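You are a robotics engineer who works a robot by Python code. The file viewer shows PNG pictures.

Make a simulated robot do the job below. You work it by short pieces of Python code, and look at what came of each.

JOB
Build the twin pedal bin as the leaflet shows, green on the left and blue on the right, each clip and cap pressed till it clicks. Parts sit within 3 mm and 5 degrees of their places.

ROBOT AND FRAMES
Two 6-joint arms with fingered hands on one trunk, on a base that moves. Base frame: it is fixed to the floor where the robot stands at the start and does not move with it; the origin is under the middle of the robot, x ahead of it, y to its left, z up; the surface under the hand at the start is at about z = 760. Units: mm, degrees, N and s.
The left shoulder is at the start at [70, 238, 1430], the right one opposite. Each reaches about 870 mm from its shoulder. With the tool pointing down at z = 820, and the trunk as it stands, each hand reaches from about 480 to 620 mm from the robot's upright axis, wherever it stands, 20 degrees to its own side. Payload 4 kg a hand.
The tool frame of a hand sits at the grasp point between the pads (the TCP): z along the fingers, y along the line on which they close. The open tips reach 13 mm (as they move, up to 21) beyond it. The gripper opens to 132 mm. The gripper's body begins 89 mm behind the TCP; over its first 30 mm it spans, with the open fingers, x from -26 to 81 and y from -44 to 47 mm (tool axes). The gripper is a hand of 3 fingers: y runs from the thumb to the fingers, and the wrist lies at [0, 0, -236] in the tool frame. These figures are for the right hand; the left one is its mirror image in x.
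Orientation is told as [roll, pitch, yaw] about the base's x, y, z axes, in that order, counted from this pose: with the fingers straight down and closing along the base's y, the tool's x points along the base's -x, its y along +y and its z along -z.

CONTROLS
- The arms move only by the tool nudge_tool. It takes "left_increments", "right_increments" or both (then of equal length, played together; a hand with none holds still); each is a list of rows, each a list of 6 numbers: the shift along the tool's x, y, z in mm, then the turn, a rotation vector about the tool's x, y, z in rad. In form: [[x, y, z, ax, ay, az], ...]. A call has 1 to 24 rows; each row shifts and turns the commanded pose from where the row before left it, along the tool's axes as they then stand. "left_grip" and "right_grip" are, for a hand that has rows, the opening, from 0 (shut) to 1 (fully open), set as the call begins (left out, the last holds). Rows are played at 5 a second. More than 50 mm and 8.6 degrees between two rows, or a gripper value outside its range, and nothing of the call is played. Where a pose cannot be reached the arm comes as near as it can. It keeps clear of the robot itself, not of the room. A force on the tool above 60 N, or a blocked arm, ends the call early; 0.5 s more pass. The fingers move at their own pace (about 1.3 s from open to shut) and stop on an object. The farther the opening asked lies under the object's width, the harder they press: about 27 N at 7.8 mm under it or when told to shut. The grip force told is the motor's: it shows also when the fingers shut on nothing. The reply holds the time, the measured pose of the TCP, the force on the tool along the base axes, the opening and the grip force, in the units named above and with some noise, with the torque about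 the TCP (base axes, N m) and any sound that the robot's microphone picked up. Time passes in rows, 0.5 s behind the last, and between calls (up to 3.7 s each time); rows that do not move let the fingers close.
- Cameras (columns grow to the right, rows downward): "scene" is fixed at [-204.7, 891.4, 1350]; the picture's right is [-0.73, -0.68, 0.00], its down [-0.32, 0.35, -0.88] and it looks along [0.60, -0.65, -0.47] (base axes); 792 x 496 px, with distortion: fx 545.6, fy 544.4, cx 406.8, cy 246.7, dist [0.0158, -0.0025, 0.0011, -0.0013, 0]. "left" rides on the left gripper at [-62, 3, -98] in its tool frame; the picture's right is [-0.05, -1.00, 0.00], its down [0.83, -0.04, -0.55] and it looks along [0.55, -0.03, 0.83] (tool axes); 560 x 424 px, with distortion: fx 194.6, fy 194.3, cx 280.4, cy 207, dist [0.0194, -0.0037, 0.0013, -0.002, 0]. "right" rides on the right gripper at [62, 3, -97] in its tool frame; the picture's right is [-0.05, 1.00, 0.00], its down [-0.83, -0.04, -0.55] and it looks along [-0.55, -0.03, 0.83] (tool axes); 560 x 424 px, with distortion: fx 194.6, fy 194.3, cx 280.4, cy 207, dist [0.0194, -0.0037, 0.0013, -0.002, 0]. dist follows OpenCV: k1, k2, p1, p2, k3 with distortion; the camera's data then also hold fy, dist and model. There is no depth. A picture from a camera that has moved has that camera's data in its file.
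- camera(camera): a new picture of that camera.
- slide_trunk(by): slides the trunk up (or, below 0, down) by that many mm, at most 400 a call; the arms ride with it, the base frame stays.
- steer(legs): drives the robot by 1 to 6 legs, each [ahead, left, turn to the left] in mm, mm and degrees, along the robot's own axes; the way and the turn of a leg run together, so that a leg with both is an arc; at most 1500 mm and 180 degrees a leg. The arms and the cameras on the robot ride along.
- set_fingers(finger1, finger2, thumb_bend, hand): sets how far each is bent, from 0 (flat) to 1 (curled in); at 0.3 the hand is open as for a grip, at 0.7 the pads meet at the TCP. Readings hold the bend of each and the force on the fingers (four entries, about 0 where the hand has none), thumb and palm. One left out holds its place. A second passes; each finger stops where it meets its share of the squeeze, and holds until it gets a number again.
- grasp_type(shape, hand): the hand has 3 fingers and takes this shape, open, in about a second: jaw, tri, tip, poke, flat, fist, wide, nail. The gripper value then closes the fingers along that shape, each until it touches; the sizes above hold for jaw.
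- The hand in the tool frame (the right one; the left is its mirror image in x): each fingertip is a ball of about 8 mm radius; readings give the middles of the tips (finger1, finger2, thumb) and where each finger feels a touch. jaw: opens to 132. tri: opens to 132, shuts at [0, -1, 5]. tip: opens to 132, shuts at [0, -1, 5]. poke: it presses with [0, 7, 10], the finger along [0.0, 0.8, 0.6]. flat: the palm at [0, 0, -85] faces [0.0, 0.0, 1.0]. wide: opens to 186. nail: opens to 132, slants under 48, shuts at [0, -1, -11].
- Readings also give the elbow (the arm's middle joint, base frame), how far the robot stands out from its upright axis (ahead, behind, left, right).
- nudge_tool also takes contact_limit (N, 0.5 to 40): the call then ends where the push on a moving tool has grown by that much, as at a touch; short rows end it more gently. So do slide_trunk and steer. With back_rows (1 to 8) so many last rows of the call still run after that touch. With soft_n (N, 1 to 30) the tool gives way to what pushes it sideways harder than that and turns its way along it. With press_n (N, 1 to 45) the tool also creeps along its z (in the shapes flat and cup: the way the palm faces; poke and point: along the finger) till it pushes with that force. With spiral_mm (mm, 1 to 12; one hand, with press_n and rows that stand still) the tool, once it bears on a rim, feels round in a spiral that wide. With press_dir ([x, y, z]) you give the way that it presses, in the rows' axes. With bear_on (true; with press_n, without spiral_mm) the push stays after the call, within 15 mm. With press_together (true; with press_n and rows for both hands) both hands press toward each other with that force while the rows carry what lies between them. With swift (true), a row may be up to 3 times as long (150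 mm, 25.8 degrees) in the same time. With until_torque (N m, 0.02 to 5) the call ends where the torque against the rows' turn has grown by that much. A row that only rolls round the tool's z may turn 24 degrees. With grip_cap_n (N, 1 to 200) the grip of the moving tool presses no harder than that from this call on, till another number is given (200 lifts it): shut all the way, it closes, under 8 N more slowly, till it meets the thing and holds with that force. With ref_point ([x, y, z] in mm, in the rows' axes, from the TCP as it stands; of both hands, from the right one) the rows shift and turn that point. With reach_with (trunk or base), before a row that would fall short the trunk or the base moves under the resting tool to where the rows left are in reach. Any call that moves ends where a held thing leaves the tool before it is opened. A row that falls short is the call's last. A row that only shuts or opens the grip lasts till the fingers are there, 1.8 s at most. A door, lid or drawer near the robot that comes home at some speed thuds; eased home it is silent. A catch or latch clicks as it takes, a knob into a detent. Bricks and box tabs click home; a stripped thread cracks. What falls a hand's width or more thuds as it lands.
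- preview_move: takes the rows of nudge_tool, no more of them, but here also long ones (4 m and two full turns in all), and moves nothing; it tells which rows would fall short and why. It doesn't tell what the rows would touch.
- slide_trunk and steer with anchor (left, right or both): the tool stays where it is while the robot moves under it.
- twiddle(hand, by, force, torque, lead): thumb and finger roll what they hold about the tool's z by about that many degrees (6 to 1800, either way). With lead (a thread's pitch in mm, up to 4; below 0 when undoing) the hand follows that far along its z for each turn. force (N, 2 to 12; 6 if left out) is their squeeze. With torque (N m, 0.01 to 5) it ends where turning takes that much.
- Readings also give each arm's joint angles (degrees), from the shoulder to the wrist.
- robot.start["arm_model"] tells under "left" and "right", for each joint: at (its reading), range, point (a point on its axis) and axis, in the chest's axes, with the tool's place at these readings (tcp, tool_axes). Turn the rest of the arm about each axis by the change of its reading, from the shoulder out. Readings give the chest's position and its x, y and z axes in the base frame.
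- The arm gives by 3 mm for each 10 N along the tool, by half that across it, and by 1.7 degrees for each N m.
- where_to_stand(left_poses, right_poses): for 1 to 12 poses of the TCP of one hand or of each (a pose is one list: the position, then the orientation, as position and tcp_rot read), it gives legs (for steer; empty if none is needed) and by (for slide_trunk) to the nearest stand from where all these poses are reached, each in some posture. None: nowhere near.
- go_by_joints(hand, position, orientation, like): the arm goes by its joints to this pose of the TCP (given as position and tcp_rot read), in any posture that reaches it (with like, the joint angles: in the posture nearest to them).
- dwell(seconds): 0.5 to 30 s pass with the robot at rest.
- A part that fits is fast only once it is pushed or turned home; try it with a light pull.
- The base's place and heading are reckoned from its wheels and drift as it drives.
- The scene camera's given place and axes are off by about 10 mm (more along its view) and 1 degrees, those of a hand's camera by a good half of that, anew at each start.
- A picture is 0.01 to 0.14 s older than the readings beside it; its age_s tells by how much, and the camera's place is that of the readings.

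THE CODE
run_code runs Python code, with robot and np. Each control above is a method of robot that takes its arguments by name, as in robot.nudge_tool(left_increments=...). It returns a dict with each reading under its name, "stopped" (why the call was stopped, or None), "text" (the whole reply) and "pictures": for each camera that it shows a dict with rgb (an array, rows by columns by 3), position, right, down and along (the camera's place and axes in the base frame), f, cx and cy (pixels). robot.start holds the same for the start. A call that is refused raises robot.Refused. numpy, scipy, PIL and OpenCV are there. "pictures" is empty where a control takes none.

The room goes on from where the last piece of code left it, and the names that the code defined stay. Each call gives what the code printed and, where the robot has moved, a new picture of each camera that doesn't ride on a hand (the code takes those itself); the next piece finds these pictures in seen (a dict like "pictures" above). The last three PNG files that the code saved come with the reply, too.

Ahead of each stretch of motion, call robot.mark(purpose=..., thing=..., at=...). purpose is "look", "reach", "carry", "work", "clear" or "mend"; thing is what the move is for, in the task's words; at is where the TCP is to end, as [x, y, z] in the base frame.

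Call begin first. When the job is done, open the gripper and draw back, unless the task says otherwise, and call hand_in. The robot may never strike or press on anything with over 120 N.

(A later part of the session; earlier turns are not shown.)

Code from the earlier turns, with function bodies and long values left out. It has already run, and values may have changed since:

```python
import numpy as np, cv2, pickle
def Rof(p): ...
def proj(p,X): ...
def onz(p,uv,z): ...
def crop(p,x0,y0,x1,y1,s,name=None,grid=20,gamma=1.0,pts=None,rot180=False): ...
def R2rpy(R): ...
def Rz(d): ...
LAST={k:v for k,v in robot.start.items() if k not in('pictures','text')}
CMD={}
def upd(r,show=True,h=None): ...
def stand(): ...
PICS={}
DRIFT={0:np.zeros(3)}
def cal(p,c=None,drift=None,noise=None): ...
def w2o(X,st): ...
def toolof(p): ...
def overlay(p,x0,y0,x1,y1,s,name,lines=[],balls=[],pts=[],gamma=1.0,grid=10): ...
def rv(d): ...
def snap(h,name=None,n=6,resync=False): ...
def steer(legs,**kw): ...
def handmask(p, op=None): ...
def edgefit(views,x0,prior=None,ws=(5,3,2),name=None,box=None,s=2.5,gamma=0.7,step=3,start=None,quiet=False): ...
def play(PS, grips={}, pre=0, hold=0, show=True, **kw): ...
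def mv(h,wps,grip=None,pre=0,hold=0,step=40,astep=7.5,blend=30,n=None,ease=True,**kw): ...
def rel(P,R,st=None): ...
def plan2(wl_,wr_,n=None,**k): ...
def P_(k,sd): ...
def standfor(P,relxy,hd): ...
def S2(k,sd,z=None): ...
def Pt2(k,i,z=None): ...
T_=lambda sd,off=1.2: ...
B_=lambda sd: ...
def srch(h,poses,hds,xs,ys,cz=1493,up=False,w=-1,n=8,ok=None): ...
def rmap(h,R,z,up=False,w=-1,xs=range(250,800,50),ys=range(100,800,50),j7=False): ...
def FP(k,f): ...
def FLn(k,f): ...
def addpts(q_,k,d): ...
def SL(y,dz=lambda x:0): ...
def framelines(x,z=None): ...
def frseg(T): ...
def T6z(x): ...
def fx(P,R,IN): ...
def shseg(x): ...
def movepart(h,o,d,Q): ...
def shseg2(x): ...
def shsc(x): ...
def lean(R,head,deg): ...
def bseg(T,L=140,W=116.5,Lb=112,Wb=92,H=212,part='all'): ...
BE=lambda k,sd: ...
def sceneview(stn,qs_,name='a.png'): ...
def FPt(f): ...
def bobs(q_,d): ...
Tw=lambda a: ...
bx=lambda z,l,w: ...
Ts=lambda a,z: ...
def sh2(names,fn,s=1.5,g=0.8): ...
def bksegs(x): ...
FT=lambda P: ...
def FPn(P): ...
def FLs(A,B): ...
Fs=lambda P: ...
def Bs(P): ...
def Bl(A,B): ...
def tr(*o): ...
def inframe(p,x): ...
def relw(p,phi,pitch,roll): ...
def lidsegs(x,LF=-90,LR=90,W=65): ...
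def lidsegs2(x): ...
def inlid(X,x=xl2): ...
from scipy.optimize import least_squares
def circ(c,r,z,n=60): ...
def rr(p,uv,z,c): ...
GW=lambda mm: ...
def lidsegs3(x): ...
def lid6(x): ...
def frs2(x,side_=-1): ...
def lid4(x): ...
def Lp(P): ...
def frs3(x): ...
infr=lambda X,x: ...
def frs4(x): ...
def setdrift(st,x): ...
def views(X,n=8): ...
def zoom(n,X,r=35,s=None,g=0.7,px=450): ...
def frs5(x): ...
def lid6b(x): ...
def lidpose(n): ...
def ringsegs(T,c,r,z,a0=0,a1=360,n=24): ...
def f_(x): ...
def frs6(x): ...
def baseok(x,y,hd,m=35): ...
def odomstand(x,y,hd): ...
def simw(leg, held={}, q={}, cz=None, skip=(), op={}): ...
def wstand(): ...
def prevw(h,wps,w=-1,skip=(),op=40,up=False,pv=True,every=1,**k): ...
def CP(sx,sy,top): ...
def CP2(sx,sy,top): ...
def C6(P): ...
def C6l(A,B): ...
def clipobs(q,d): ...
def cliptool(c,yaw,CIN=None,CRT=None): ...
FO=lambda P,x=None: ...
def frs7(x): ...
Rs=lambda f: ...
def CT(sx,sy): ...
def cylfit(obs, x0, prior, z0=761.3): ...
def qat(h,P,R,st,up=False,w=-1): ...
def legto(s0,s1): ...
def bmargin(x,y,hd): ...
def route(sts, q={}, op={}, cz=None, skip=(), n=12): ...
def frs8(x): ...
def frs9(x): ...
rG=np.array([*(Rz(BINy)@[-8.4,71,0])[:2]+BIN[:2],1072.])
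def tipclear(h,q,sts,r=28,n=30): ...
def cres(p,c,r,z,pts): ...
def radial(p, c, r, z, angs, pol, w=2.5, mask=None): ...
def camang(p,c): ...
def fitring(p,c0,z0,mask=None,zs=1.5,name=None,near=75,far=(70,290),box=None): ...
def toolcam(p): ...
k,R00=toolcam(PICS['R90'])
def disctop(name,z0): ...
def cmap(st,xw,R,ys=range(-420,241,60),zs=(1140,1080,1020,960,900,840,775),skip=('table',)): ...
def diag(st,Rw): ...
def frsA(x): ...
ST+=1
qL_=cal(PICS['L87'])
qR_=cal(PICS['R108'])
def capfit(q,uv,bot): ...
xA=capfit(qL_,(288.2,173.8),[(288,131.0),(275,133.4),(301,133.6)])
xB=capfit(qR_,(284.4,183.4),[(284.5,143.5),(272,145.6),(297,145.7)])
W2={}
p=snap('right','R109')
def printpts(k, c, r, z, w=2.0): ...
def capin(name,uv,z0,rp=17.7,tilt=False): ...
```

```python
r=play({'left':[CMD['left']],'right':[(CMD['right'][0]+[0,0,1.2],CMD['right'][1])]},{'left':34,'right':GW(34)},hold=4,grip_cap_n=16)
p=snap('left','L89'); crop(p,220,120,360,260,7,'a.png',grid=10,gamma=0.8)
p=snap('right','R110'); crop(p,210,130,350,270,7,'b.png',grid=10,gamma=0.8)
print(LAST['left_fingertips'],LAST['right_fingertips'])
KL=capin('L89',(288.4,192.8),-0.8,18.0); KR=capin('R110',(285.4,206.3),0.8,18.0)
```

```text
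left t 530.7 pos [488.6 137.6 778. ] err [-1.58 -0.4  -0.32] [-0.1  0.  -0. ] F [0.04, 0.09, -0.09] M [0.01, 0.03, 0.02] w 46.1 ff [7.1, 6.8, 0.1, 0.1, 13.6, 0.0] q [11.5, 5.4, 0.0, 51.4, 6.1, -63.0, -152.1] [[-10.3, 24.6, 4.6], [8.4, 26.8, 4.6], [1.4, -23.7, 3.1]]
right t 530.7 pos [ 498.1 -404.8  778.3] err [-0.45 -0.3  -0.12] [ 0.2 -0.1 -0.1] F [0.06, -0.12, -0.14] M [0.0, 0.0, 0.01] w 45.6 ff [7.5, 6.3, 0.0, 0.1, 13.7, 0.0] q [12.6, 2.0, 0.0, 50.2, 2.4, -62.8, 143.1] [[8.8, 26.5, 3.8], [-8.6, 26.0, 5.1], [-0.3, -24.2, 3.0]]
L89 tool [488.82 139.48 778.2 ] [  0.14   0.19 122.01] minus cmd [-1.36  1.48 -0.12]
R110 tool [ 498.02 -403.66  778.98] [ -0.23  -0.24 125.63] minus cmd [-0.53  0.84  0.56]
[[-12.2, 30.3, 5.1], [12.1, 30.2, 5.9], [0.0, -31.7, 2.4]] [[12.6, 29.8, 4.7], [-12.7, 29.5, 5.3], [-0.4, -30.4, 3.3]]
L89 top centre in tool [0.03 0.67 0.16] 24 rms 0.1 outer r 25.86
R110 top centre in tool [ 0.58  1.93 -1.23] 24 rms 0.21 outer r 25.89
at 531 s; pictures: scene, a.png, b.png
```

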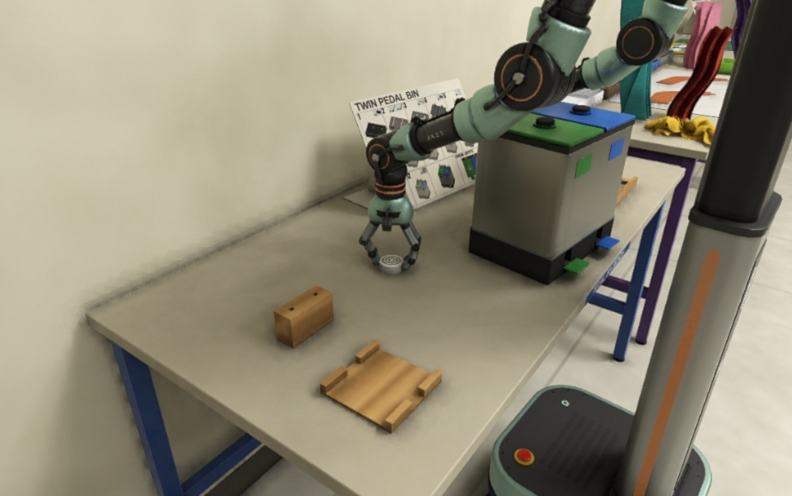

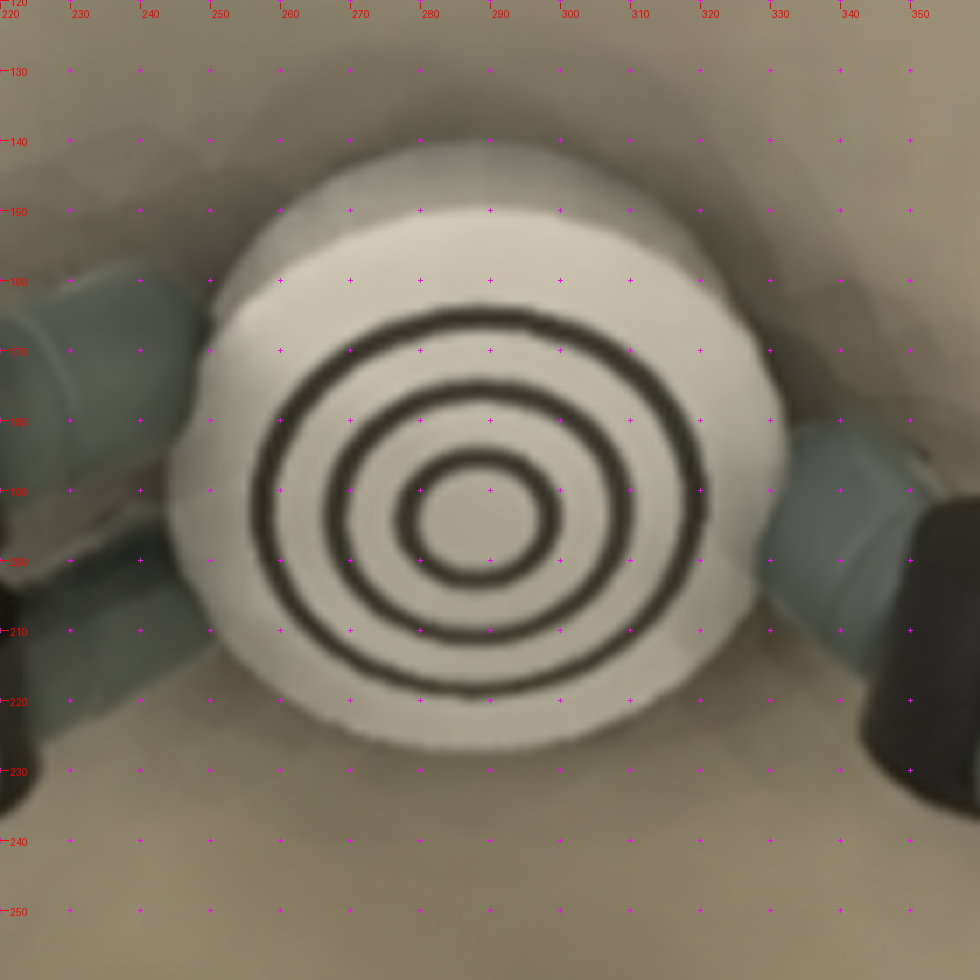

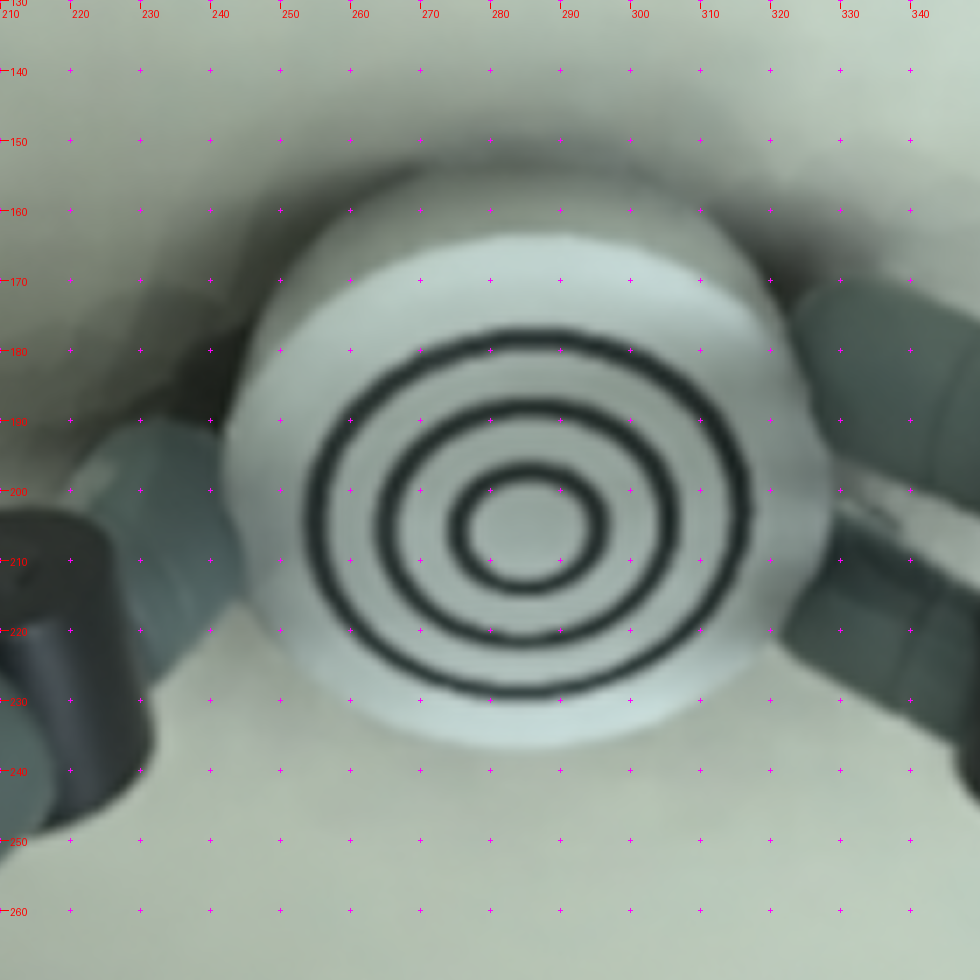

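```python
PL,RLc=CMD['left']; PR,RRc=CMD['right']
tL,_=rel([645,195,1134],np.eye(3)); tR,_=rel([645,-195,1134],np.eye(3))
WLl=[(PL+[0,0,40],RLc),(rel([500,260,950],np.eye(3))[0],RLc),(rel([600,215,1075],np.eye(3))[0],RLc),(tL,RLc)]
WRl=[(PR+[0,0,40],RRc),(rel([490,-250,950],np.eye(3))[0],RRc),(rel([590,-215,1075],np.eye(3))[0],RRc),(tR,RRc)]
prevw('left',WLl,op=48,skip=('table',),every=2,step=36); prevw('right',WRl,op=48,skip=('table',),every=2,step=36)
qL=qat('left',tL,RLc,stand()); qR=qat('right',tR,RRc,stand())
stP1=standfor(rG,(645,195),-11); l,b=route([stP1],q={'left':qL,'right':qR},n=30); print(np.round(stP1),np.round(l),b,tipclear('left',qL,[stP1]),tipclear('right',qR,[stP1]))
```

```text
[490. 138. 796.] [  10.    5.    0.   56.    6.  -67. -151.] 21 (98, 'bin', 'fore')
[513. 129. 863.] [   9.    5.    0.   71.    5.  -80. -150.] 22 (102, 'bin', 'elbow')
[544. 117. 926.] [  13.    4.    0.   77.    4.  -91. -149.] 23 (102, 'bin', 'elbow')
[584. 100. 984.] [  21.    1.    0.   78.    1.  -98. -148.] 17 (107, 'bin', 'elbow')
[ 627.   80. 1038.] [  30.   -1.    0.   73.   -1. -103. -148.] 12 (123, 'post0', 'elbow')
[ 670.   61. 1093.] [  41.   -3.    0.   65.   -3. -106. -147.] 9 (116, 'wall', 'knuckle')
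[ 701.   47. 1134.] [  50.   -5.    0.   56.   -3. -106. -145.] 9 (85, 'wall', 'knuckle')
13 every row is in reach
left fingertips at the last pose, as now bent (base frame): [[669.0, 41.0, 112
[ 499. -404.  796.] [ 12.   2.   0.  55.   2. -66. 143.] 22 (52, 'leaf1', 'cam')
[ 516. -402.  865.] [  9.   2.   0.  71.   2. -81. 144.] 23 (39, 'leaf1', 'knuckle')
[ 540. -399.  931.] [ 12.   2.   0.  80.   2. -92. 144.] 22 (34, 'leaf1', 'dist')
[ 579. -387.  989.] [  20.    0.    0.   80.    0. -100.  144.] 15 (66, 'leaf1', 'dist')
[ 622. -372. 1044.] [  29.   -2.    0.   75.   -2. -105.  145.] 10 (56, 'leaf2', 'dist')
[ 667. -356. 1096.] [  40.   -4.    0.   67.   -3. -107.  146.] 8 (78, 'leaf2', 'dist')
[ 702. -343. 1134.] [  50.   -5.    0.   56.   -3. -106.  147.] 9 (111, 'wall', 'knuckle')
13 every row is in reach
right fingertips at the last pose, as now bent (base frame): [[683.0, -370.0, 
[-361. -125.  -11.] [[-438.  -19.  -15.]] {'base': (155, 'col'), 'left': (48, 'post0', 'dist'), 'right': (111, 'wall', 'knuckle')} ((27, 'post0'), [[706.0, 103.0, 1134.0], [628.0, 61.0, 1134.0], [547.0, 24.0, 1134.0], [464.0, -8.0, 1134.0], [380.0, -36.0, 1134.0]]) ((94, 'leaf2'), [[732.0, -287.0, 1134.0], [633.0, -329.0, 1134.0], [531.0, -365.0, 1134.0], [428.0, -396.0, 1134.0], [323.0, -422.0, 1134.0]])
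at 531 s; pictures: scene
```

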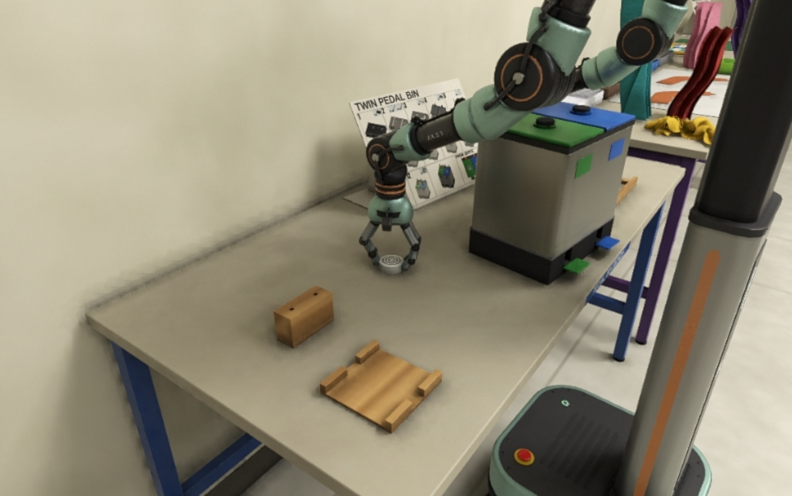

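```python
robot.mark(purpose='carry',thing='vent caps',at=[float(v) for v in tL])
r=play(plan2(WLl,WRl,step=32))
p=snap('left','L90'); crop(p,220,120,360,260,7,'a.png',grid=10,gamma=0.8)
p=snap('right','R111'); crop(p,210,130,350,270,7,'b.png',grid=10,gamma=0.8)
def cap5(name,x0,quiet=False):
    # top centre (k frame) and tilt from the printed rings and the rim
    k,_=toolcam(PICS[name]); c=np.array([-x0[0],x0[1],-x0[2]]); obs=[]
    for rp in (18.0,12.0,6.0): obs.append((rp,printpts(k,c,rp,c[2],1.8)))
    def f(y):
        Q=rv([y[3],y[4],0]); kk=dict(k); kk['position']=Q.T@(k['position']-y[:3]); kk['right'],kk['down'],kk['along']=Rof(k)@Q
        return np.concatenate([cres(kk,[0,0],rp if i==0 else y[4+i],0,A) for i,(rp,A) in enumerate(obs)])/.1
    s=least_squares(lambda y:f(y-50),np.r_[c,0,0,12,6]+50,loss='soft_l1',diff_step=1e-4); y=s.x-50; sd=np.sqrt(np.diag(np.linalg.pinv(s.jac.T@s.jac)))
    print(name,'centre(tool)',np.array([-y[0],y[1],-y[2]]).round(2),'tilt(k x,y)',y[3:5].round(1),'+-',sd[3:5].round(1),'radii',y[5:].round(2),'rms',np.sqrt(np.mean((s.fun*.1)**2)).round(3)); return y
for n,x in (('L88',[-0.4,.6,.95]),('L89',KL),('L90',KL),('R109',[.3,2,-1.6]),('R110',KR),('R111',KR)): y=cap5(n,x)
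```

```text
left t 534.3 pos [ 699.6   46.1 1133.3] err [-1.66 -1.03 -0.7 ] [-0.1  0.  -0. ] F [0.4, -0.5, 0.0] M [0.01, 0.0, 0.01] w 45.4 ff [7.3, 7.3, 0.0, 0.0, 14.0, 0.0] q [48.5, -4.9, 0.0, 59.6, -3.2, -108.1, -145.6] [[-10.3, 25.1, 3.9], [9.5, 25.6, 4.7], [0.8, -24.7, 2.9]]
right t 534.3 pos [ 702.  -341.9 1134.6] err [0.06 0.97 0.6 ] [ 0.2 -0.1 -0.1] F [0.6, 0.2, -0.2] M [-0.02, 0.02, -0.01] w 44.9 ff [8.2, 7.0, 0.0, 0.1, 14.7, 0.0] q [48.4, -4.9, 0.0, 59.7, -3.2, -108.0, 147.3] [[9.9, 24.5, 4.2], [-8.3, 25.0, 5.0], [0.4, -25.1, 3.0]]
L90 tool [ 700.22   47.42 1133.76] [  0.05   0.24 122.06] minus cmd [-1.03  0.3  -0.24]
R111 tool [ 701.48 -340.75 1134.41] [ -0.06  -0.28 125.6 ] minus cmd [-0.46  2.13  0.41]
L88 centre(tool) [-0.39  0.57  0.92] tilt(k x,y) [ 0.  -0.1] +- [0.2 0.2] radii [11.98  5.97] rms 0.069
L89 centre(tool) [-0.18  0.7  -0.26] tilt(k x,y) [ 0.1 -0.9] +- [0.2 0.2] radii [11.98  5.97] rms 0.042
L90 centre(tool) [ 0.    0.7  -0.03] tilt(k x,y) [ 0.3 -1.3] +- [0.2 0.2] radii [11.99  5.98] rms 0.053
R109 centre(tool) [ 0.4   1.98 -1.8 ] tilt(k x,y) [-0.2  0.3] +- [0.2 0.2] radii [11.98  5.96] rms 0.046
R110 centre(tool) [ 0.89  1.98 -1.76] tilt(k x,y) [-1.5  0.9] +- [0.2 0.2] radii [11.98  5.96] rms 0.048
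R111 centre(tool) [ 1.02  1.59 -1.62] tilt(k x,y) [-1.2  1. ] +- [0.1 0.2] radii [11.97  5.97] rms 0.043
at 534 s; pictures: scene, a.png, b.png
```

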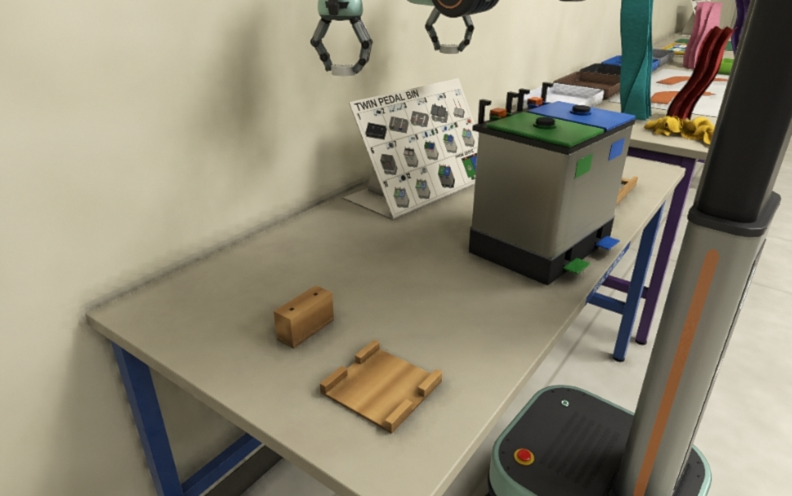

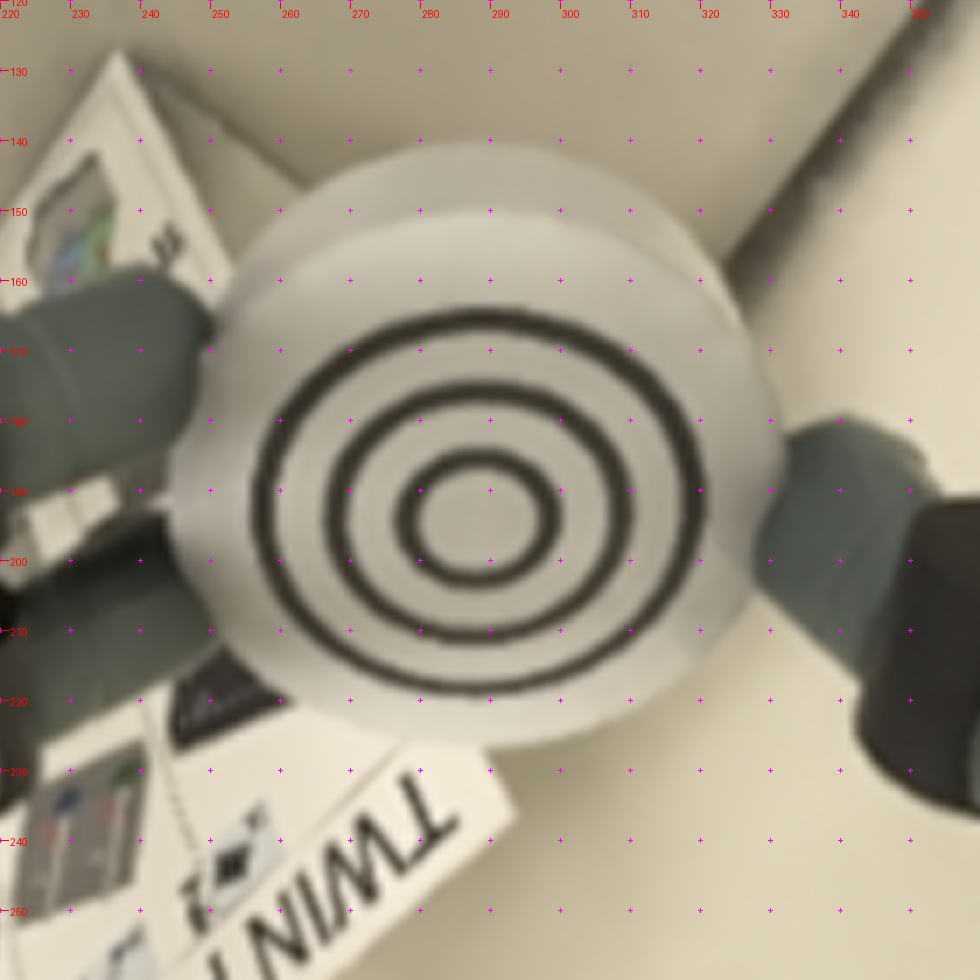

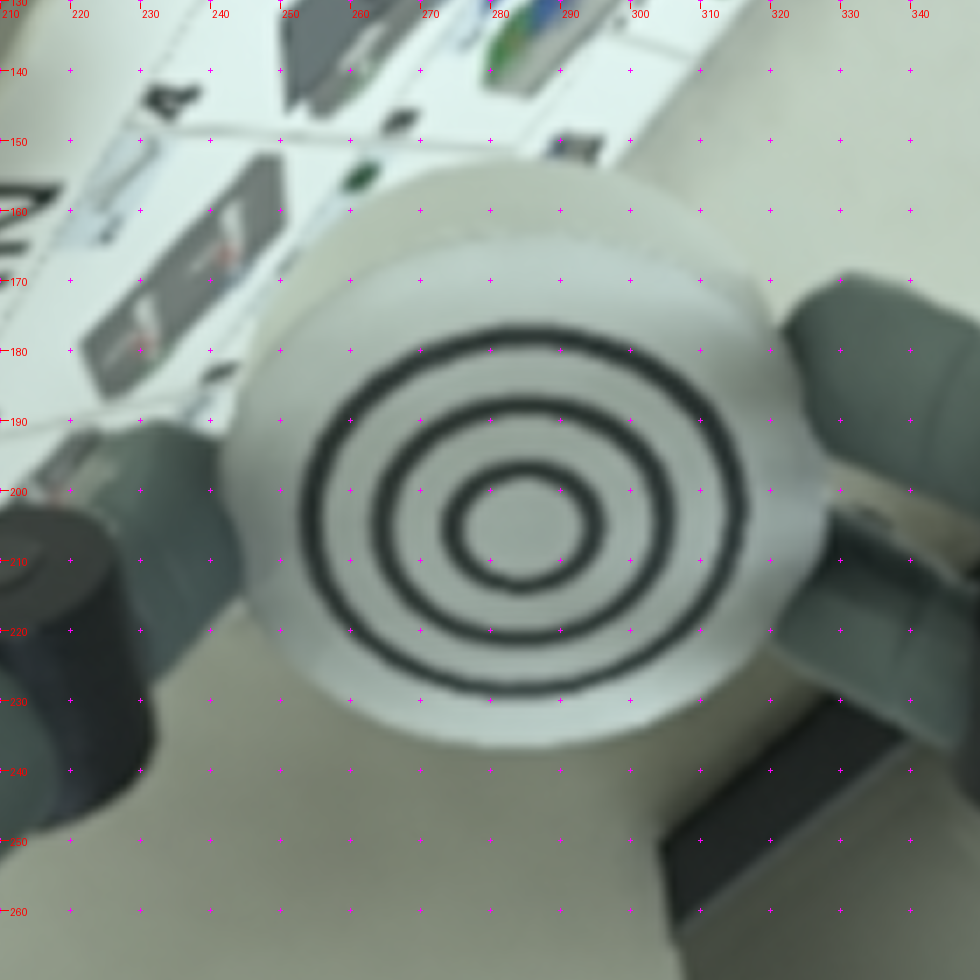

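```python
stP1=standfor(rG,(628,223),-12); l,b=route([stP1],n=30); print(np.round(stP1),np.round(l),b,tipclear('left',LAST['left_joint angles'],[stP1]))
robot.mark(purpose='carry',thing='vent cap for the green lid',at=[float(v) for v in w2o([rG[0]+12,rG[1]-31,1134],ST)])
r=steer(l); ST+=1; DRIFT[ST]=DRIFT[ST-1].copy(); print(r['stopped'],stand(),wstand())
r=upd(robot.dwell(seconds=0.8),False)
p=snap('left','L91'); crop(p,0,0,560,424,2,'a.png'); crop(p,220,50,360,200,6.5,'b.png',grid=10)
```

```text
[-351. -144.  -12.] [[-427.  -41.  -16.]] {'base': (155, 'col'), 'left': (55, 'post0', 'dist'), 'right': (118, 'wall', 'knuckle')} ((32, 'post0'), [[700.0, 100.0, 1139.0], [625.0, 53.0, 1139.0], [547.0, 10.0, 1139.0], [466.0, -29.0, 1139.0], [384.0, -63.0, 1139.0]])
time: 537.6 | left_position: [303.0, -126.5, 1134.1] | left_tcp_rot: [0.2, 0.2, 105.6] | left_force: [-0.1, -0.3, 0.3] | left_moment: [-0.01, 0.01, -0.01] | left_gripper_width: 45.4 | left_grasp_force: 16.2 | left_finger forces: [7.2, 7.2, 0.1, 0.1, 14.1, 0.0] | left_fingertips: [[-12.2, 30.3, 5.1], [12.1, 30.2, 5.9], [0.5, -29.7, 3.9]] | left_touch: [[-10.0, 24.1, 3.8], [9.0, 24.8, 5.4], [0.3, -24.6, 2.9]] | left_joint angles: [48.5, -4.8, 0.0, 59.5, -3.2, -108.0, -145.6] | right_position: [195.1, -500.1, 1132.5] | right_tcp_rot: [-0.2, -0.2, 109.1] | right_force: [-1.1, 0.0, -0.3] | right_moment: [0.02, 0.02, 0.02] | right_gripper_width: 44.9 | right_grasp_force: 16.0 | right_finger forces: [8.2, 7.0, 0.1, 0.0, 14.6, 0.0] | right_fingertips: [[12.6, 29.8, 4.7], [-12.7, 29.5, 5.3], [0.5, -30.1, 3.9]] | right_touch: [[9.0, 25.0, 3.7], [-7.7, 24.3, 5.0], [-0.1, -25.2, 3.3]] | right_joint angles: [48.4, -4.8, 0.0, 59.6, -3.1, -107.8, 147.2] | robot x, y, heading: [-370.4, -131.0, -15.9] | chest position: [-361.9, -135.0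, 1492.3] | stops so far: 1
   left meas-cmd [-0.35 -6.34  0.1 ] [-0.25  0.14 -0.4 ]
   right meas-cmd [-1.4  -4.86 -1.5 ] [ 0.25 -0.12 -0.5 ]
None (-370.4, -131.0, -15.9, 1492.3) (np.float64(-351.65196652085706), np.float64(-142.7830456063479), np.float64(-12.283281498779184), 1492.3)
L91 tool [ 303.83 -125.48 1133.59] [  0.11   0.18 105.45] minus cmd [ 0.49 -5.32 -0.41]
at 538 s; pictures: scene, a.png, b.png
```

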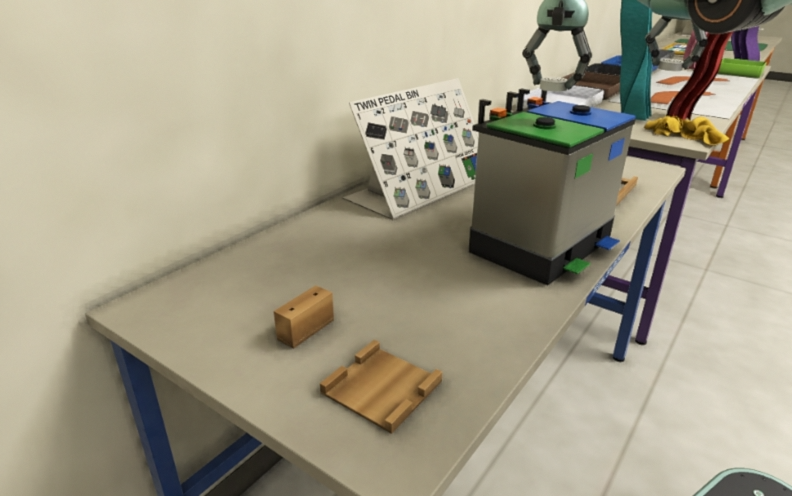

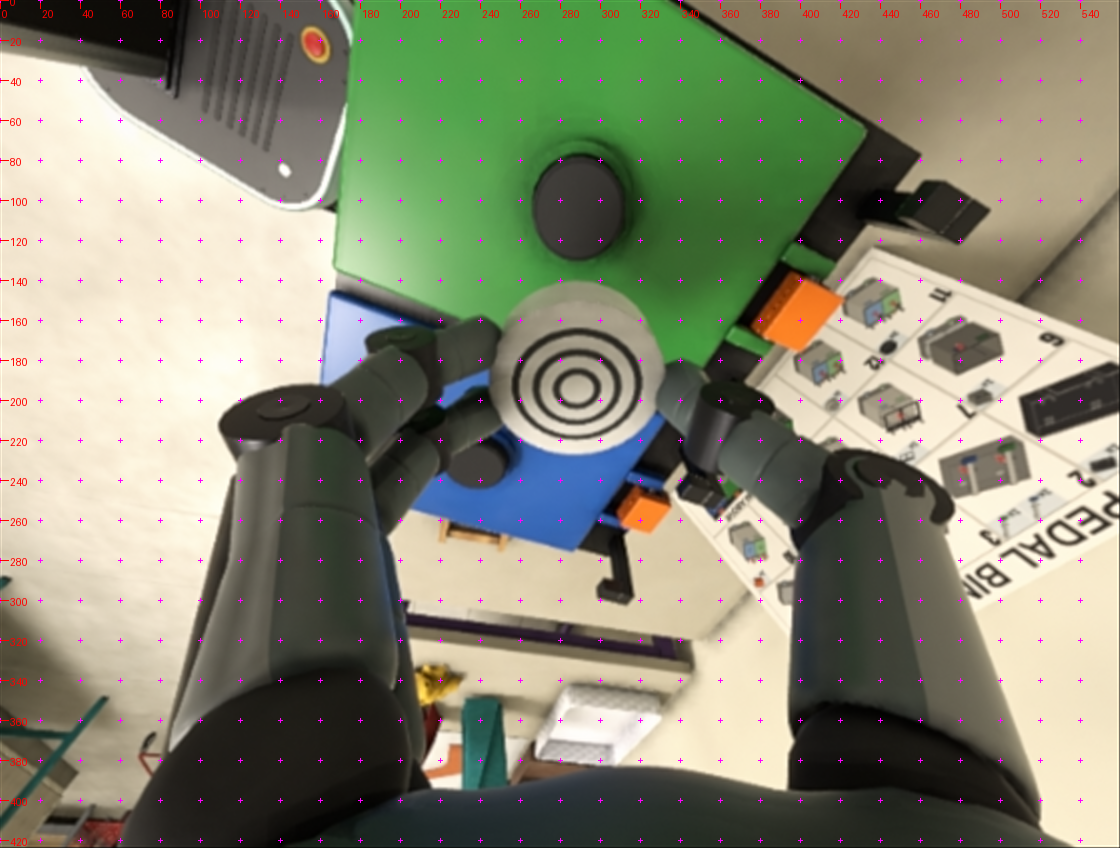

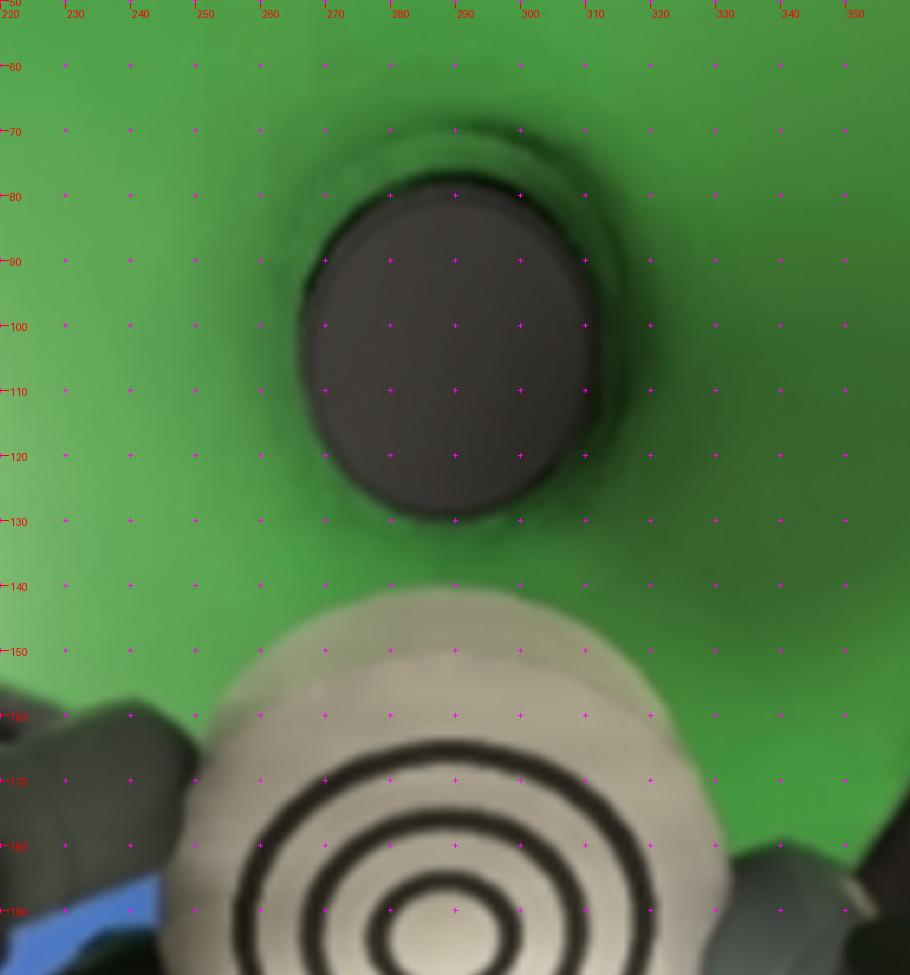

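```python
p=PICS['L91']; q=cal(p); Pm,Rm=toolof(p)
def ringdisc(q,c0,z0,mask=None,near=70,zs=1.0,name=None,disc=True):
    x=np.array([c0[0],c0[1],z0,0,0]); a0=camang(q,c0)
    for w in (2.5,1.5):
        A=radial(q,x,22.2,x[2],a0+np.arange(-near,near+1,5),-1,w,mask); B=radial(q,x,18.55,x[2],a0+np.arange(-near,near+1,5),+1,w,mask)
        D=radial(q,x[:2]+x[3:5],17.5,x[2]+5.8,a0+np.arange(90,271,7.5),+1,w,mask) if disc else []
        f=lambda y:np.r_[np.array(cres(q,y[:2],22.2,y[2],A)+cres(q,y[:2],18.55,y[2],B)+cres(q,y[:2]+y[3:5]-10,17.5,y[2]+5.8,D))/0.25,(y[2]-z0)/zs,(y[3:5]-10)/0.4]
        s=least_squares(f,x+[0,0,0,10,10],loss='soft_l1',diff_step=1e-5); x=s.x-[0,0,0,10,10]
    e=s.fun[:-3]*.25; print('ring',x,len(A),len(B),len(D),'mean res',[np.mean(v).round(2) if len(v) else None for v in (e[:len(A)],e[len(A):len(A)+len(B)],e[len(A)+len(B):])],'rms',np.sqrt(np.mean(e**2)).round(2))
    if name:
        u=proj(q,x[None,:3])[0]; C=[circ(x[:2],22.2,x[2],48),circ(x[:2],18.55,x[2],48)]+([circ(x[:2]+x[3:5],17.5,x[2]+5.8,48)] if disc else [])
        overlay(q,int(u[0]-50),int(u[1]-50),int(u[0]+50),int(u[1]+50),9,name,lines=[(c_[i],c_[i+1]) for c_ in C for i in range(0,47,2)],gamma=0.7)
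    return x[:3]
xg=ringdisc(q,onz(q,(289,102),1058.5),1058.5,name='a.png')
zl=xg[2]-4.7
for nm,uvs in dict(left=[(345,6),(425,59)],rear=[(430,68),(355,178)],front=[(176.5,10),(167,128)],right=[(172,136),(228,157.5)]).items():
    X=[onz(q,u,zl) for u in uvs]; d=X[1]-X[0]; print(nm,[(Rz(4.2)@(x_-xg))[:2].round(1).tolist() for x_ in X],np.degrees(np.arctan2(d[1],d[0])).round(1))
print('tool',Pm)
```

```text
ring [ 293.13  -88.02 1060.45    0.26   -0.16] 19 29 24 mean res [np.float64(-0.26), np.float64(0.12), np.float64(0.23)] rms 0.37
left [[11.1, 64.9], [79.3, 63.7]] -5.2
rear [[86.7, 61.1], [87.3, -34.4]] -93.9
front [[-88.3, 21.4], [-88.5, -56.5]] -94.4
right [[-84.0, -61.8], [-34.5, -62.1]] -4.5
tool [ 303.83 -125.48 1133.59]
at 538 s; pictures: a.png
```

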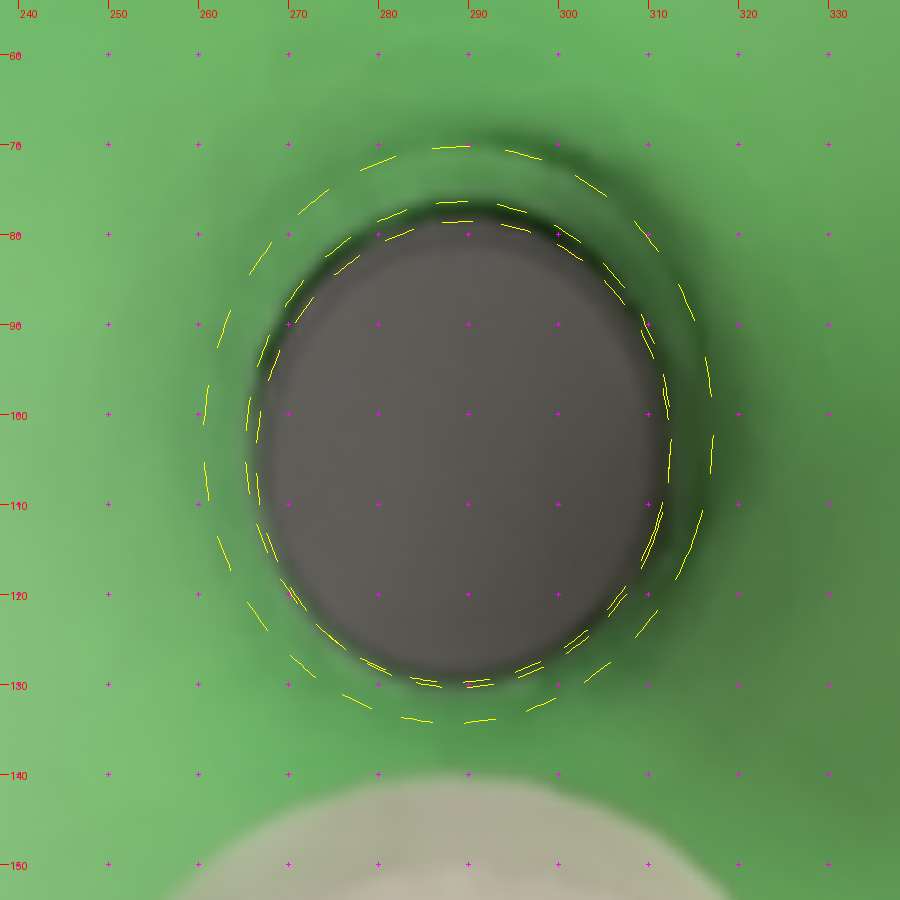

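```python
def lidsegs(E):
    def f(x):
        T=lambda P:Rz(x[2])@np.array(P,float)+[x[0],x[1],x[3]-4.7]
        S=[([-70,E[0],0],[80,E[0],0]),([E[1],58,0],[E[1],30,0]),([E[1],-30,0],[E[1],-58,0]),([E[2],55,0],[E[2],-55,0]),([-80,E[3],0],[80,E[3],0])]
        return [(T(a),T(b)) for a,b in S]
    return f
def capmask(p,uv):
    M=np.zeros((424,560),np.uint8); cv2.circle(M,(int(uv[0]),int(uv[1])),48,1,-1); return (M>0)|handmask(p)
ML=capmask(p,(288,184))
yE=edgefit([(q,lambda y:lidsegs(y[:4])([xg[0],xg[1],y[4],xg[2]]),ML)],[64,87,-88.4,-62,-4.3],prior=[3,3,3,3,1],ws=(3,2),name=['b.png'],box=[(150,0,450,230)],s=3.6)
def captool(y,c,psi):
    Q=rv([y[3],y[4],0]); R=Rz(psi)@Q.T@R00; b=R00.T@(y[:3]+Q@[0,0,-16.]); return np.array(c,float)-R@b,R,b
yL=cap5('L91',KL)
Pt,Rt,bL=captool(yL,[xg[0],xg[1],xg[2]+20],105.45); print(Pt,R2rpy(Rt),bL)
Pc,Rc=CMD['left']; Pn=Pc+(Pt-Pm); Rn=Rt@Rm.T@Rc
robot.mark(purpose='carry',thing='vent cap for the green lid',at=[float(Pt[0]),float(Pt[1]),1072])
r=mv('left',[(Pn+[0,0,10],Rn),(Pn,Rn)],step=14,blend=8)
p=snap('left','L92'); crop(p,220,90,360,230,7,'a.png',grid=10,gamma=0.6)
```

```text
fit [ 64.81  88.21 -88.67 -61.92  -4.66] +- [0.13 0.16 0.15 0.25 0.15] [(0, 0, 17, 0.0, 0.0), (0, 1, 15, 0.1, 0.1), (0, 2, 3, -0.1, 0.1), (0, 3, 32, -0.0, 0.5), (0, 4, 13, 0.0, 0.2)]
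L91 centre(tool) [ 0.    0.68 -0.06] tilt(k x,y) [ 0.3 -1.3] +- [0.2 0.2] radii [11.98  5.97] rms 0.047
[ 293.78  -87.84 1096.39] [ -0.29   1.3  105.45] [-0.36  0.76 15.93]
left t 540.1 pos [ 295.2  -89.  1095. ] err [ 1.9  -6.48 -1.8 ] [-0.2  0.1 -0.6] F [-0.1, -0.2, 0.3] M [-0.01, 0.02, 0.03] w 45.4 ff [7.3, 7.2, 0.0, 0.0, 14.0, 0.0] q [41.4, -0.7, 0.0, 65.5, 0.4, -105.8, -147.7] [[-10.1, 24.2, 3.2], [9.3, 26.4, 4.5], [0.4, -23.9, 2.9]]
L92 tool [ 294.34  -88.98 1095.2 ] [ -0.18   1.35 105.37] minus cmd [ 1.05 -6.46 -1.6 ]
at 540 s; pictures: scene, b.png, a.png
```

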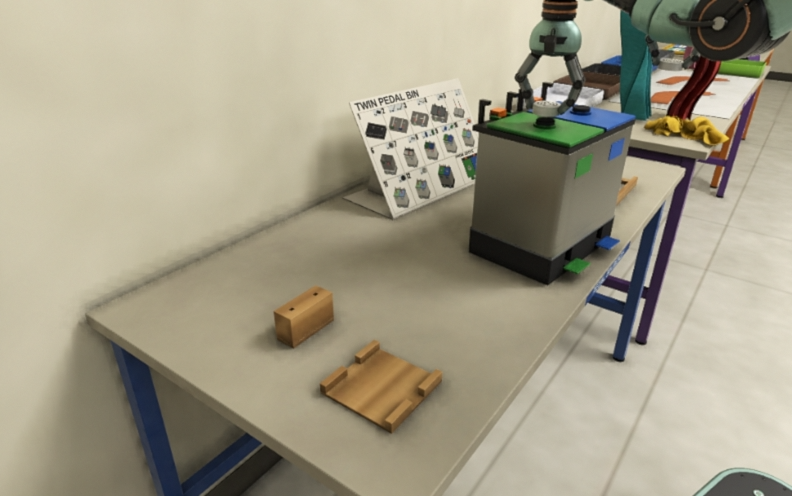

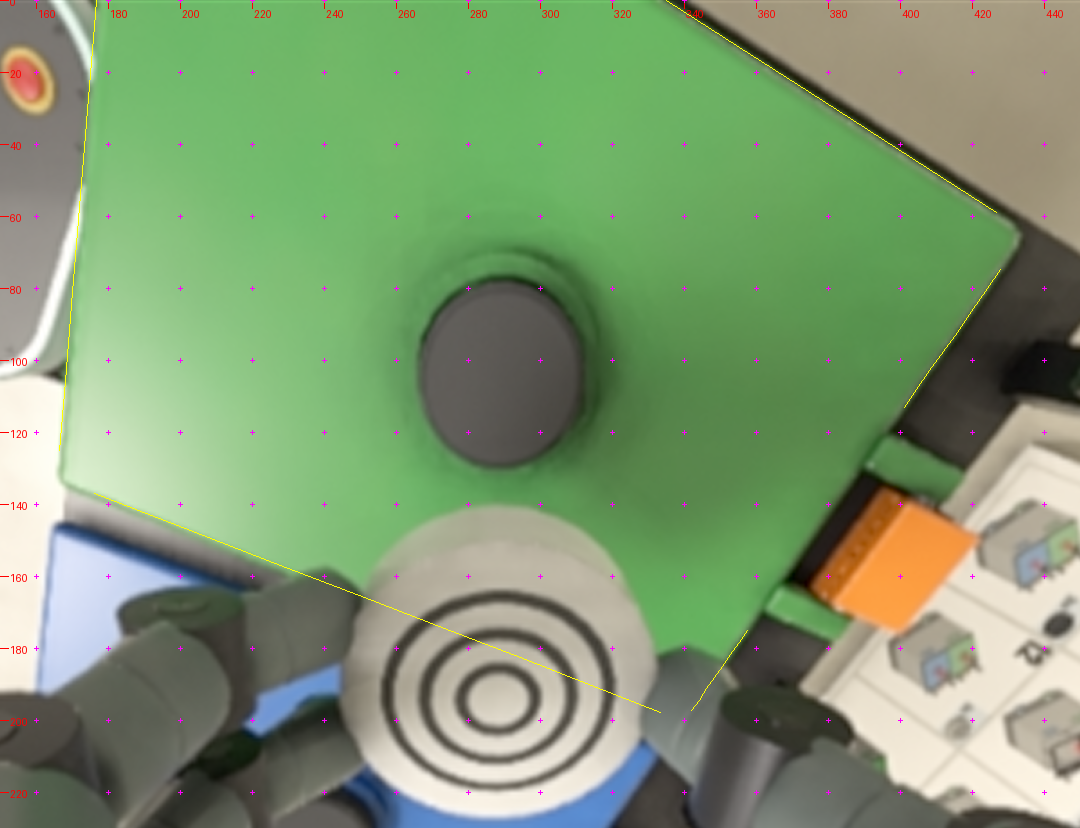

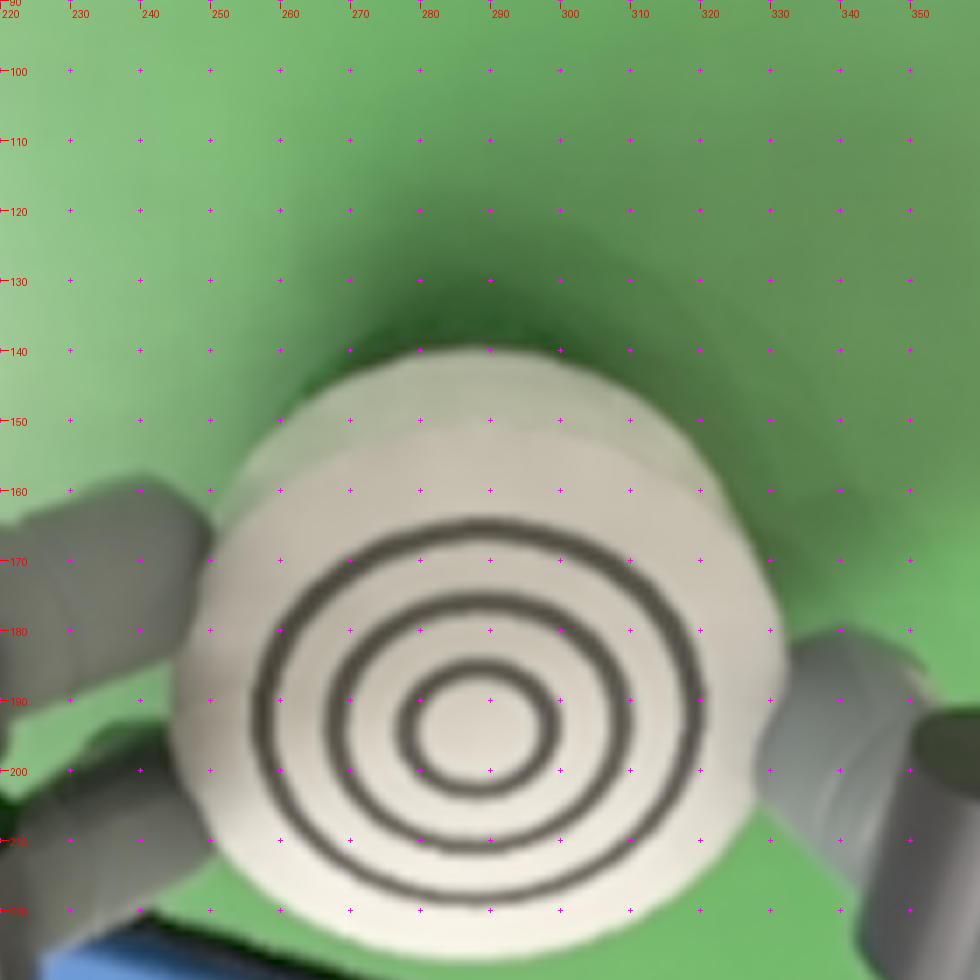

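```python
p=PICS['L92']; q=cal(p); Pm,Rm=toolof(p); ML=capmask(p,(288,184))
xl2=edgefit([(q,lidsegs(yE[:4]),ML)],[xg[0],xg[1],yE[4],xg[2]],prior=[4,4,1,2],ws=(3,2),name=['b.png'],box=[(100,0,520,290)],s=2.7)
cb=Pm+Rm@bL; print('cap bottom',cb,'ring-cap',np.array([xl2[0],xl2[1],xl2[3]])-cb, 'by readings',xg-cb)
C=circ(xl2[:2],22.2,xl2[3],72); C2=circ(xl2[:2],22.2,xl2[3]-4.7,72)
g=q['rgb'][120:165,255:325].astype(float).mean(2); lo,hi=np.percentile(g,1),np.percentile(g,45)
qq=dict(q); qq['rgb']=np.clip((q['rgb'].astype(float)-lo*0.6)/(hi-lo*0.6)*200,0,255).astype(np.float32)
overlay(qq,250,115,330,165,13,'a.png',lines=[(c_[i],c_[i+1]) for c_ in (C,C2) for i in range(0,71,3)],gamma=0.8,grid=10)
```

```text
fit [ 292.48  -87.61   -4.68 1059.55] +- [0.08 0.07 0.08 0.13] [(0, 0, 70, 0.1, 0.1), (0, 1, 15, -0.1, 0.1), (0, 2, 5, -0.1, 0.1), (0, 3, 47, 0.1, 0.2), (0, 4, 18, -2.0, 2.0)]
cap bottom [ 293.66  -89.18 1079.26] ring-cap [ -1.18   1.57 -19.71] by readings [ -0.54   1.16 -18.81]
at 540 s; pictures: b.png, a.png
```

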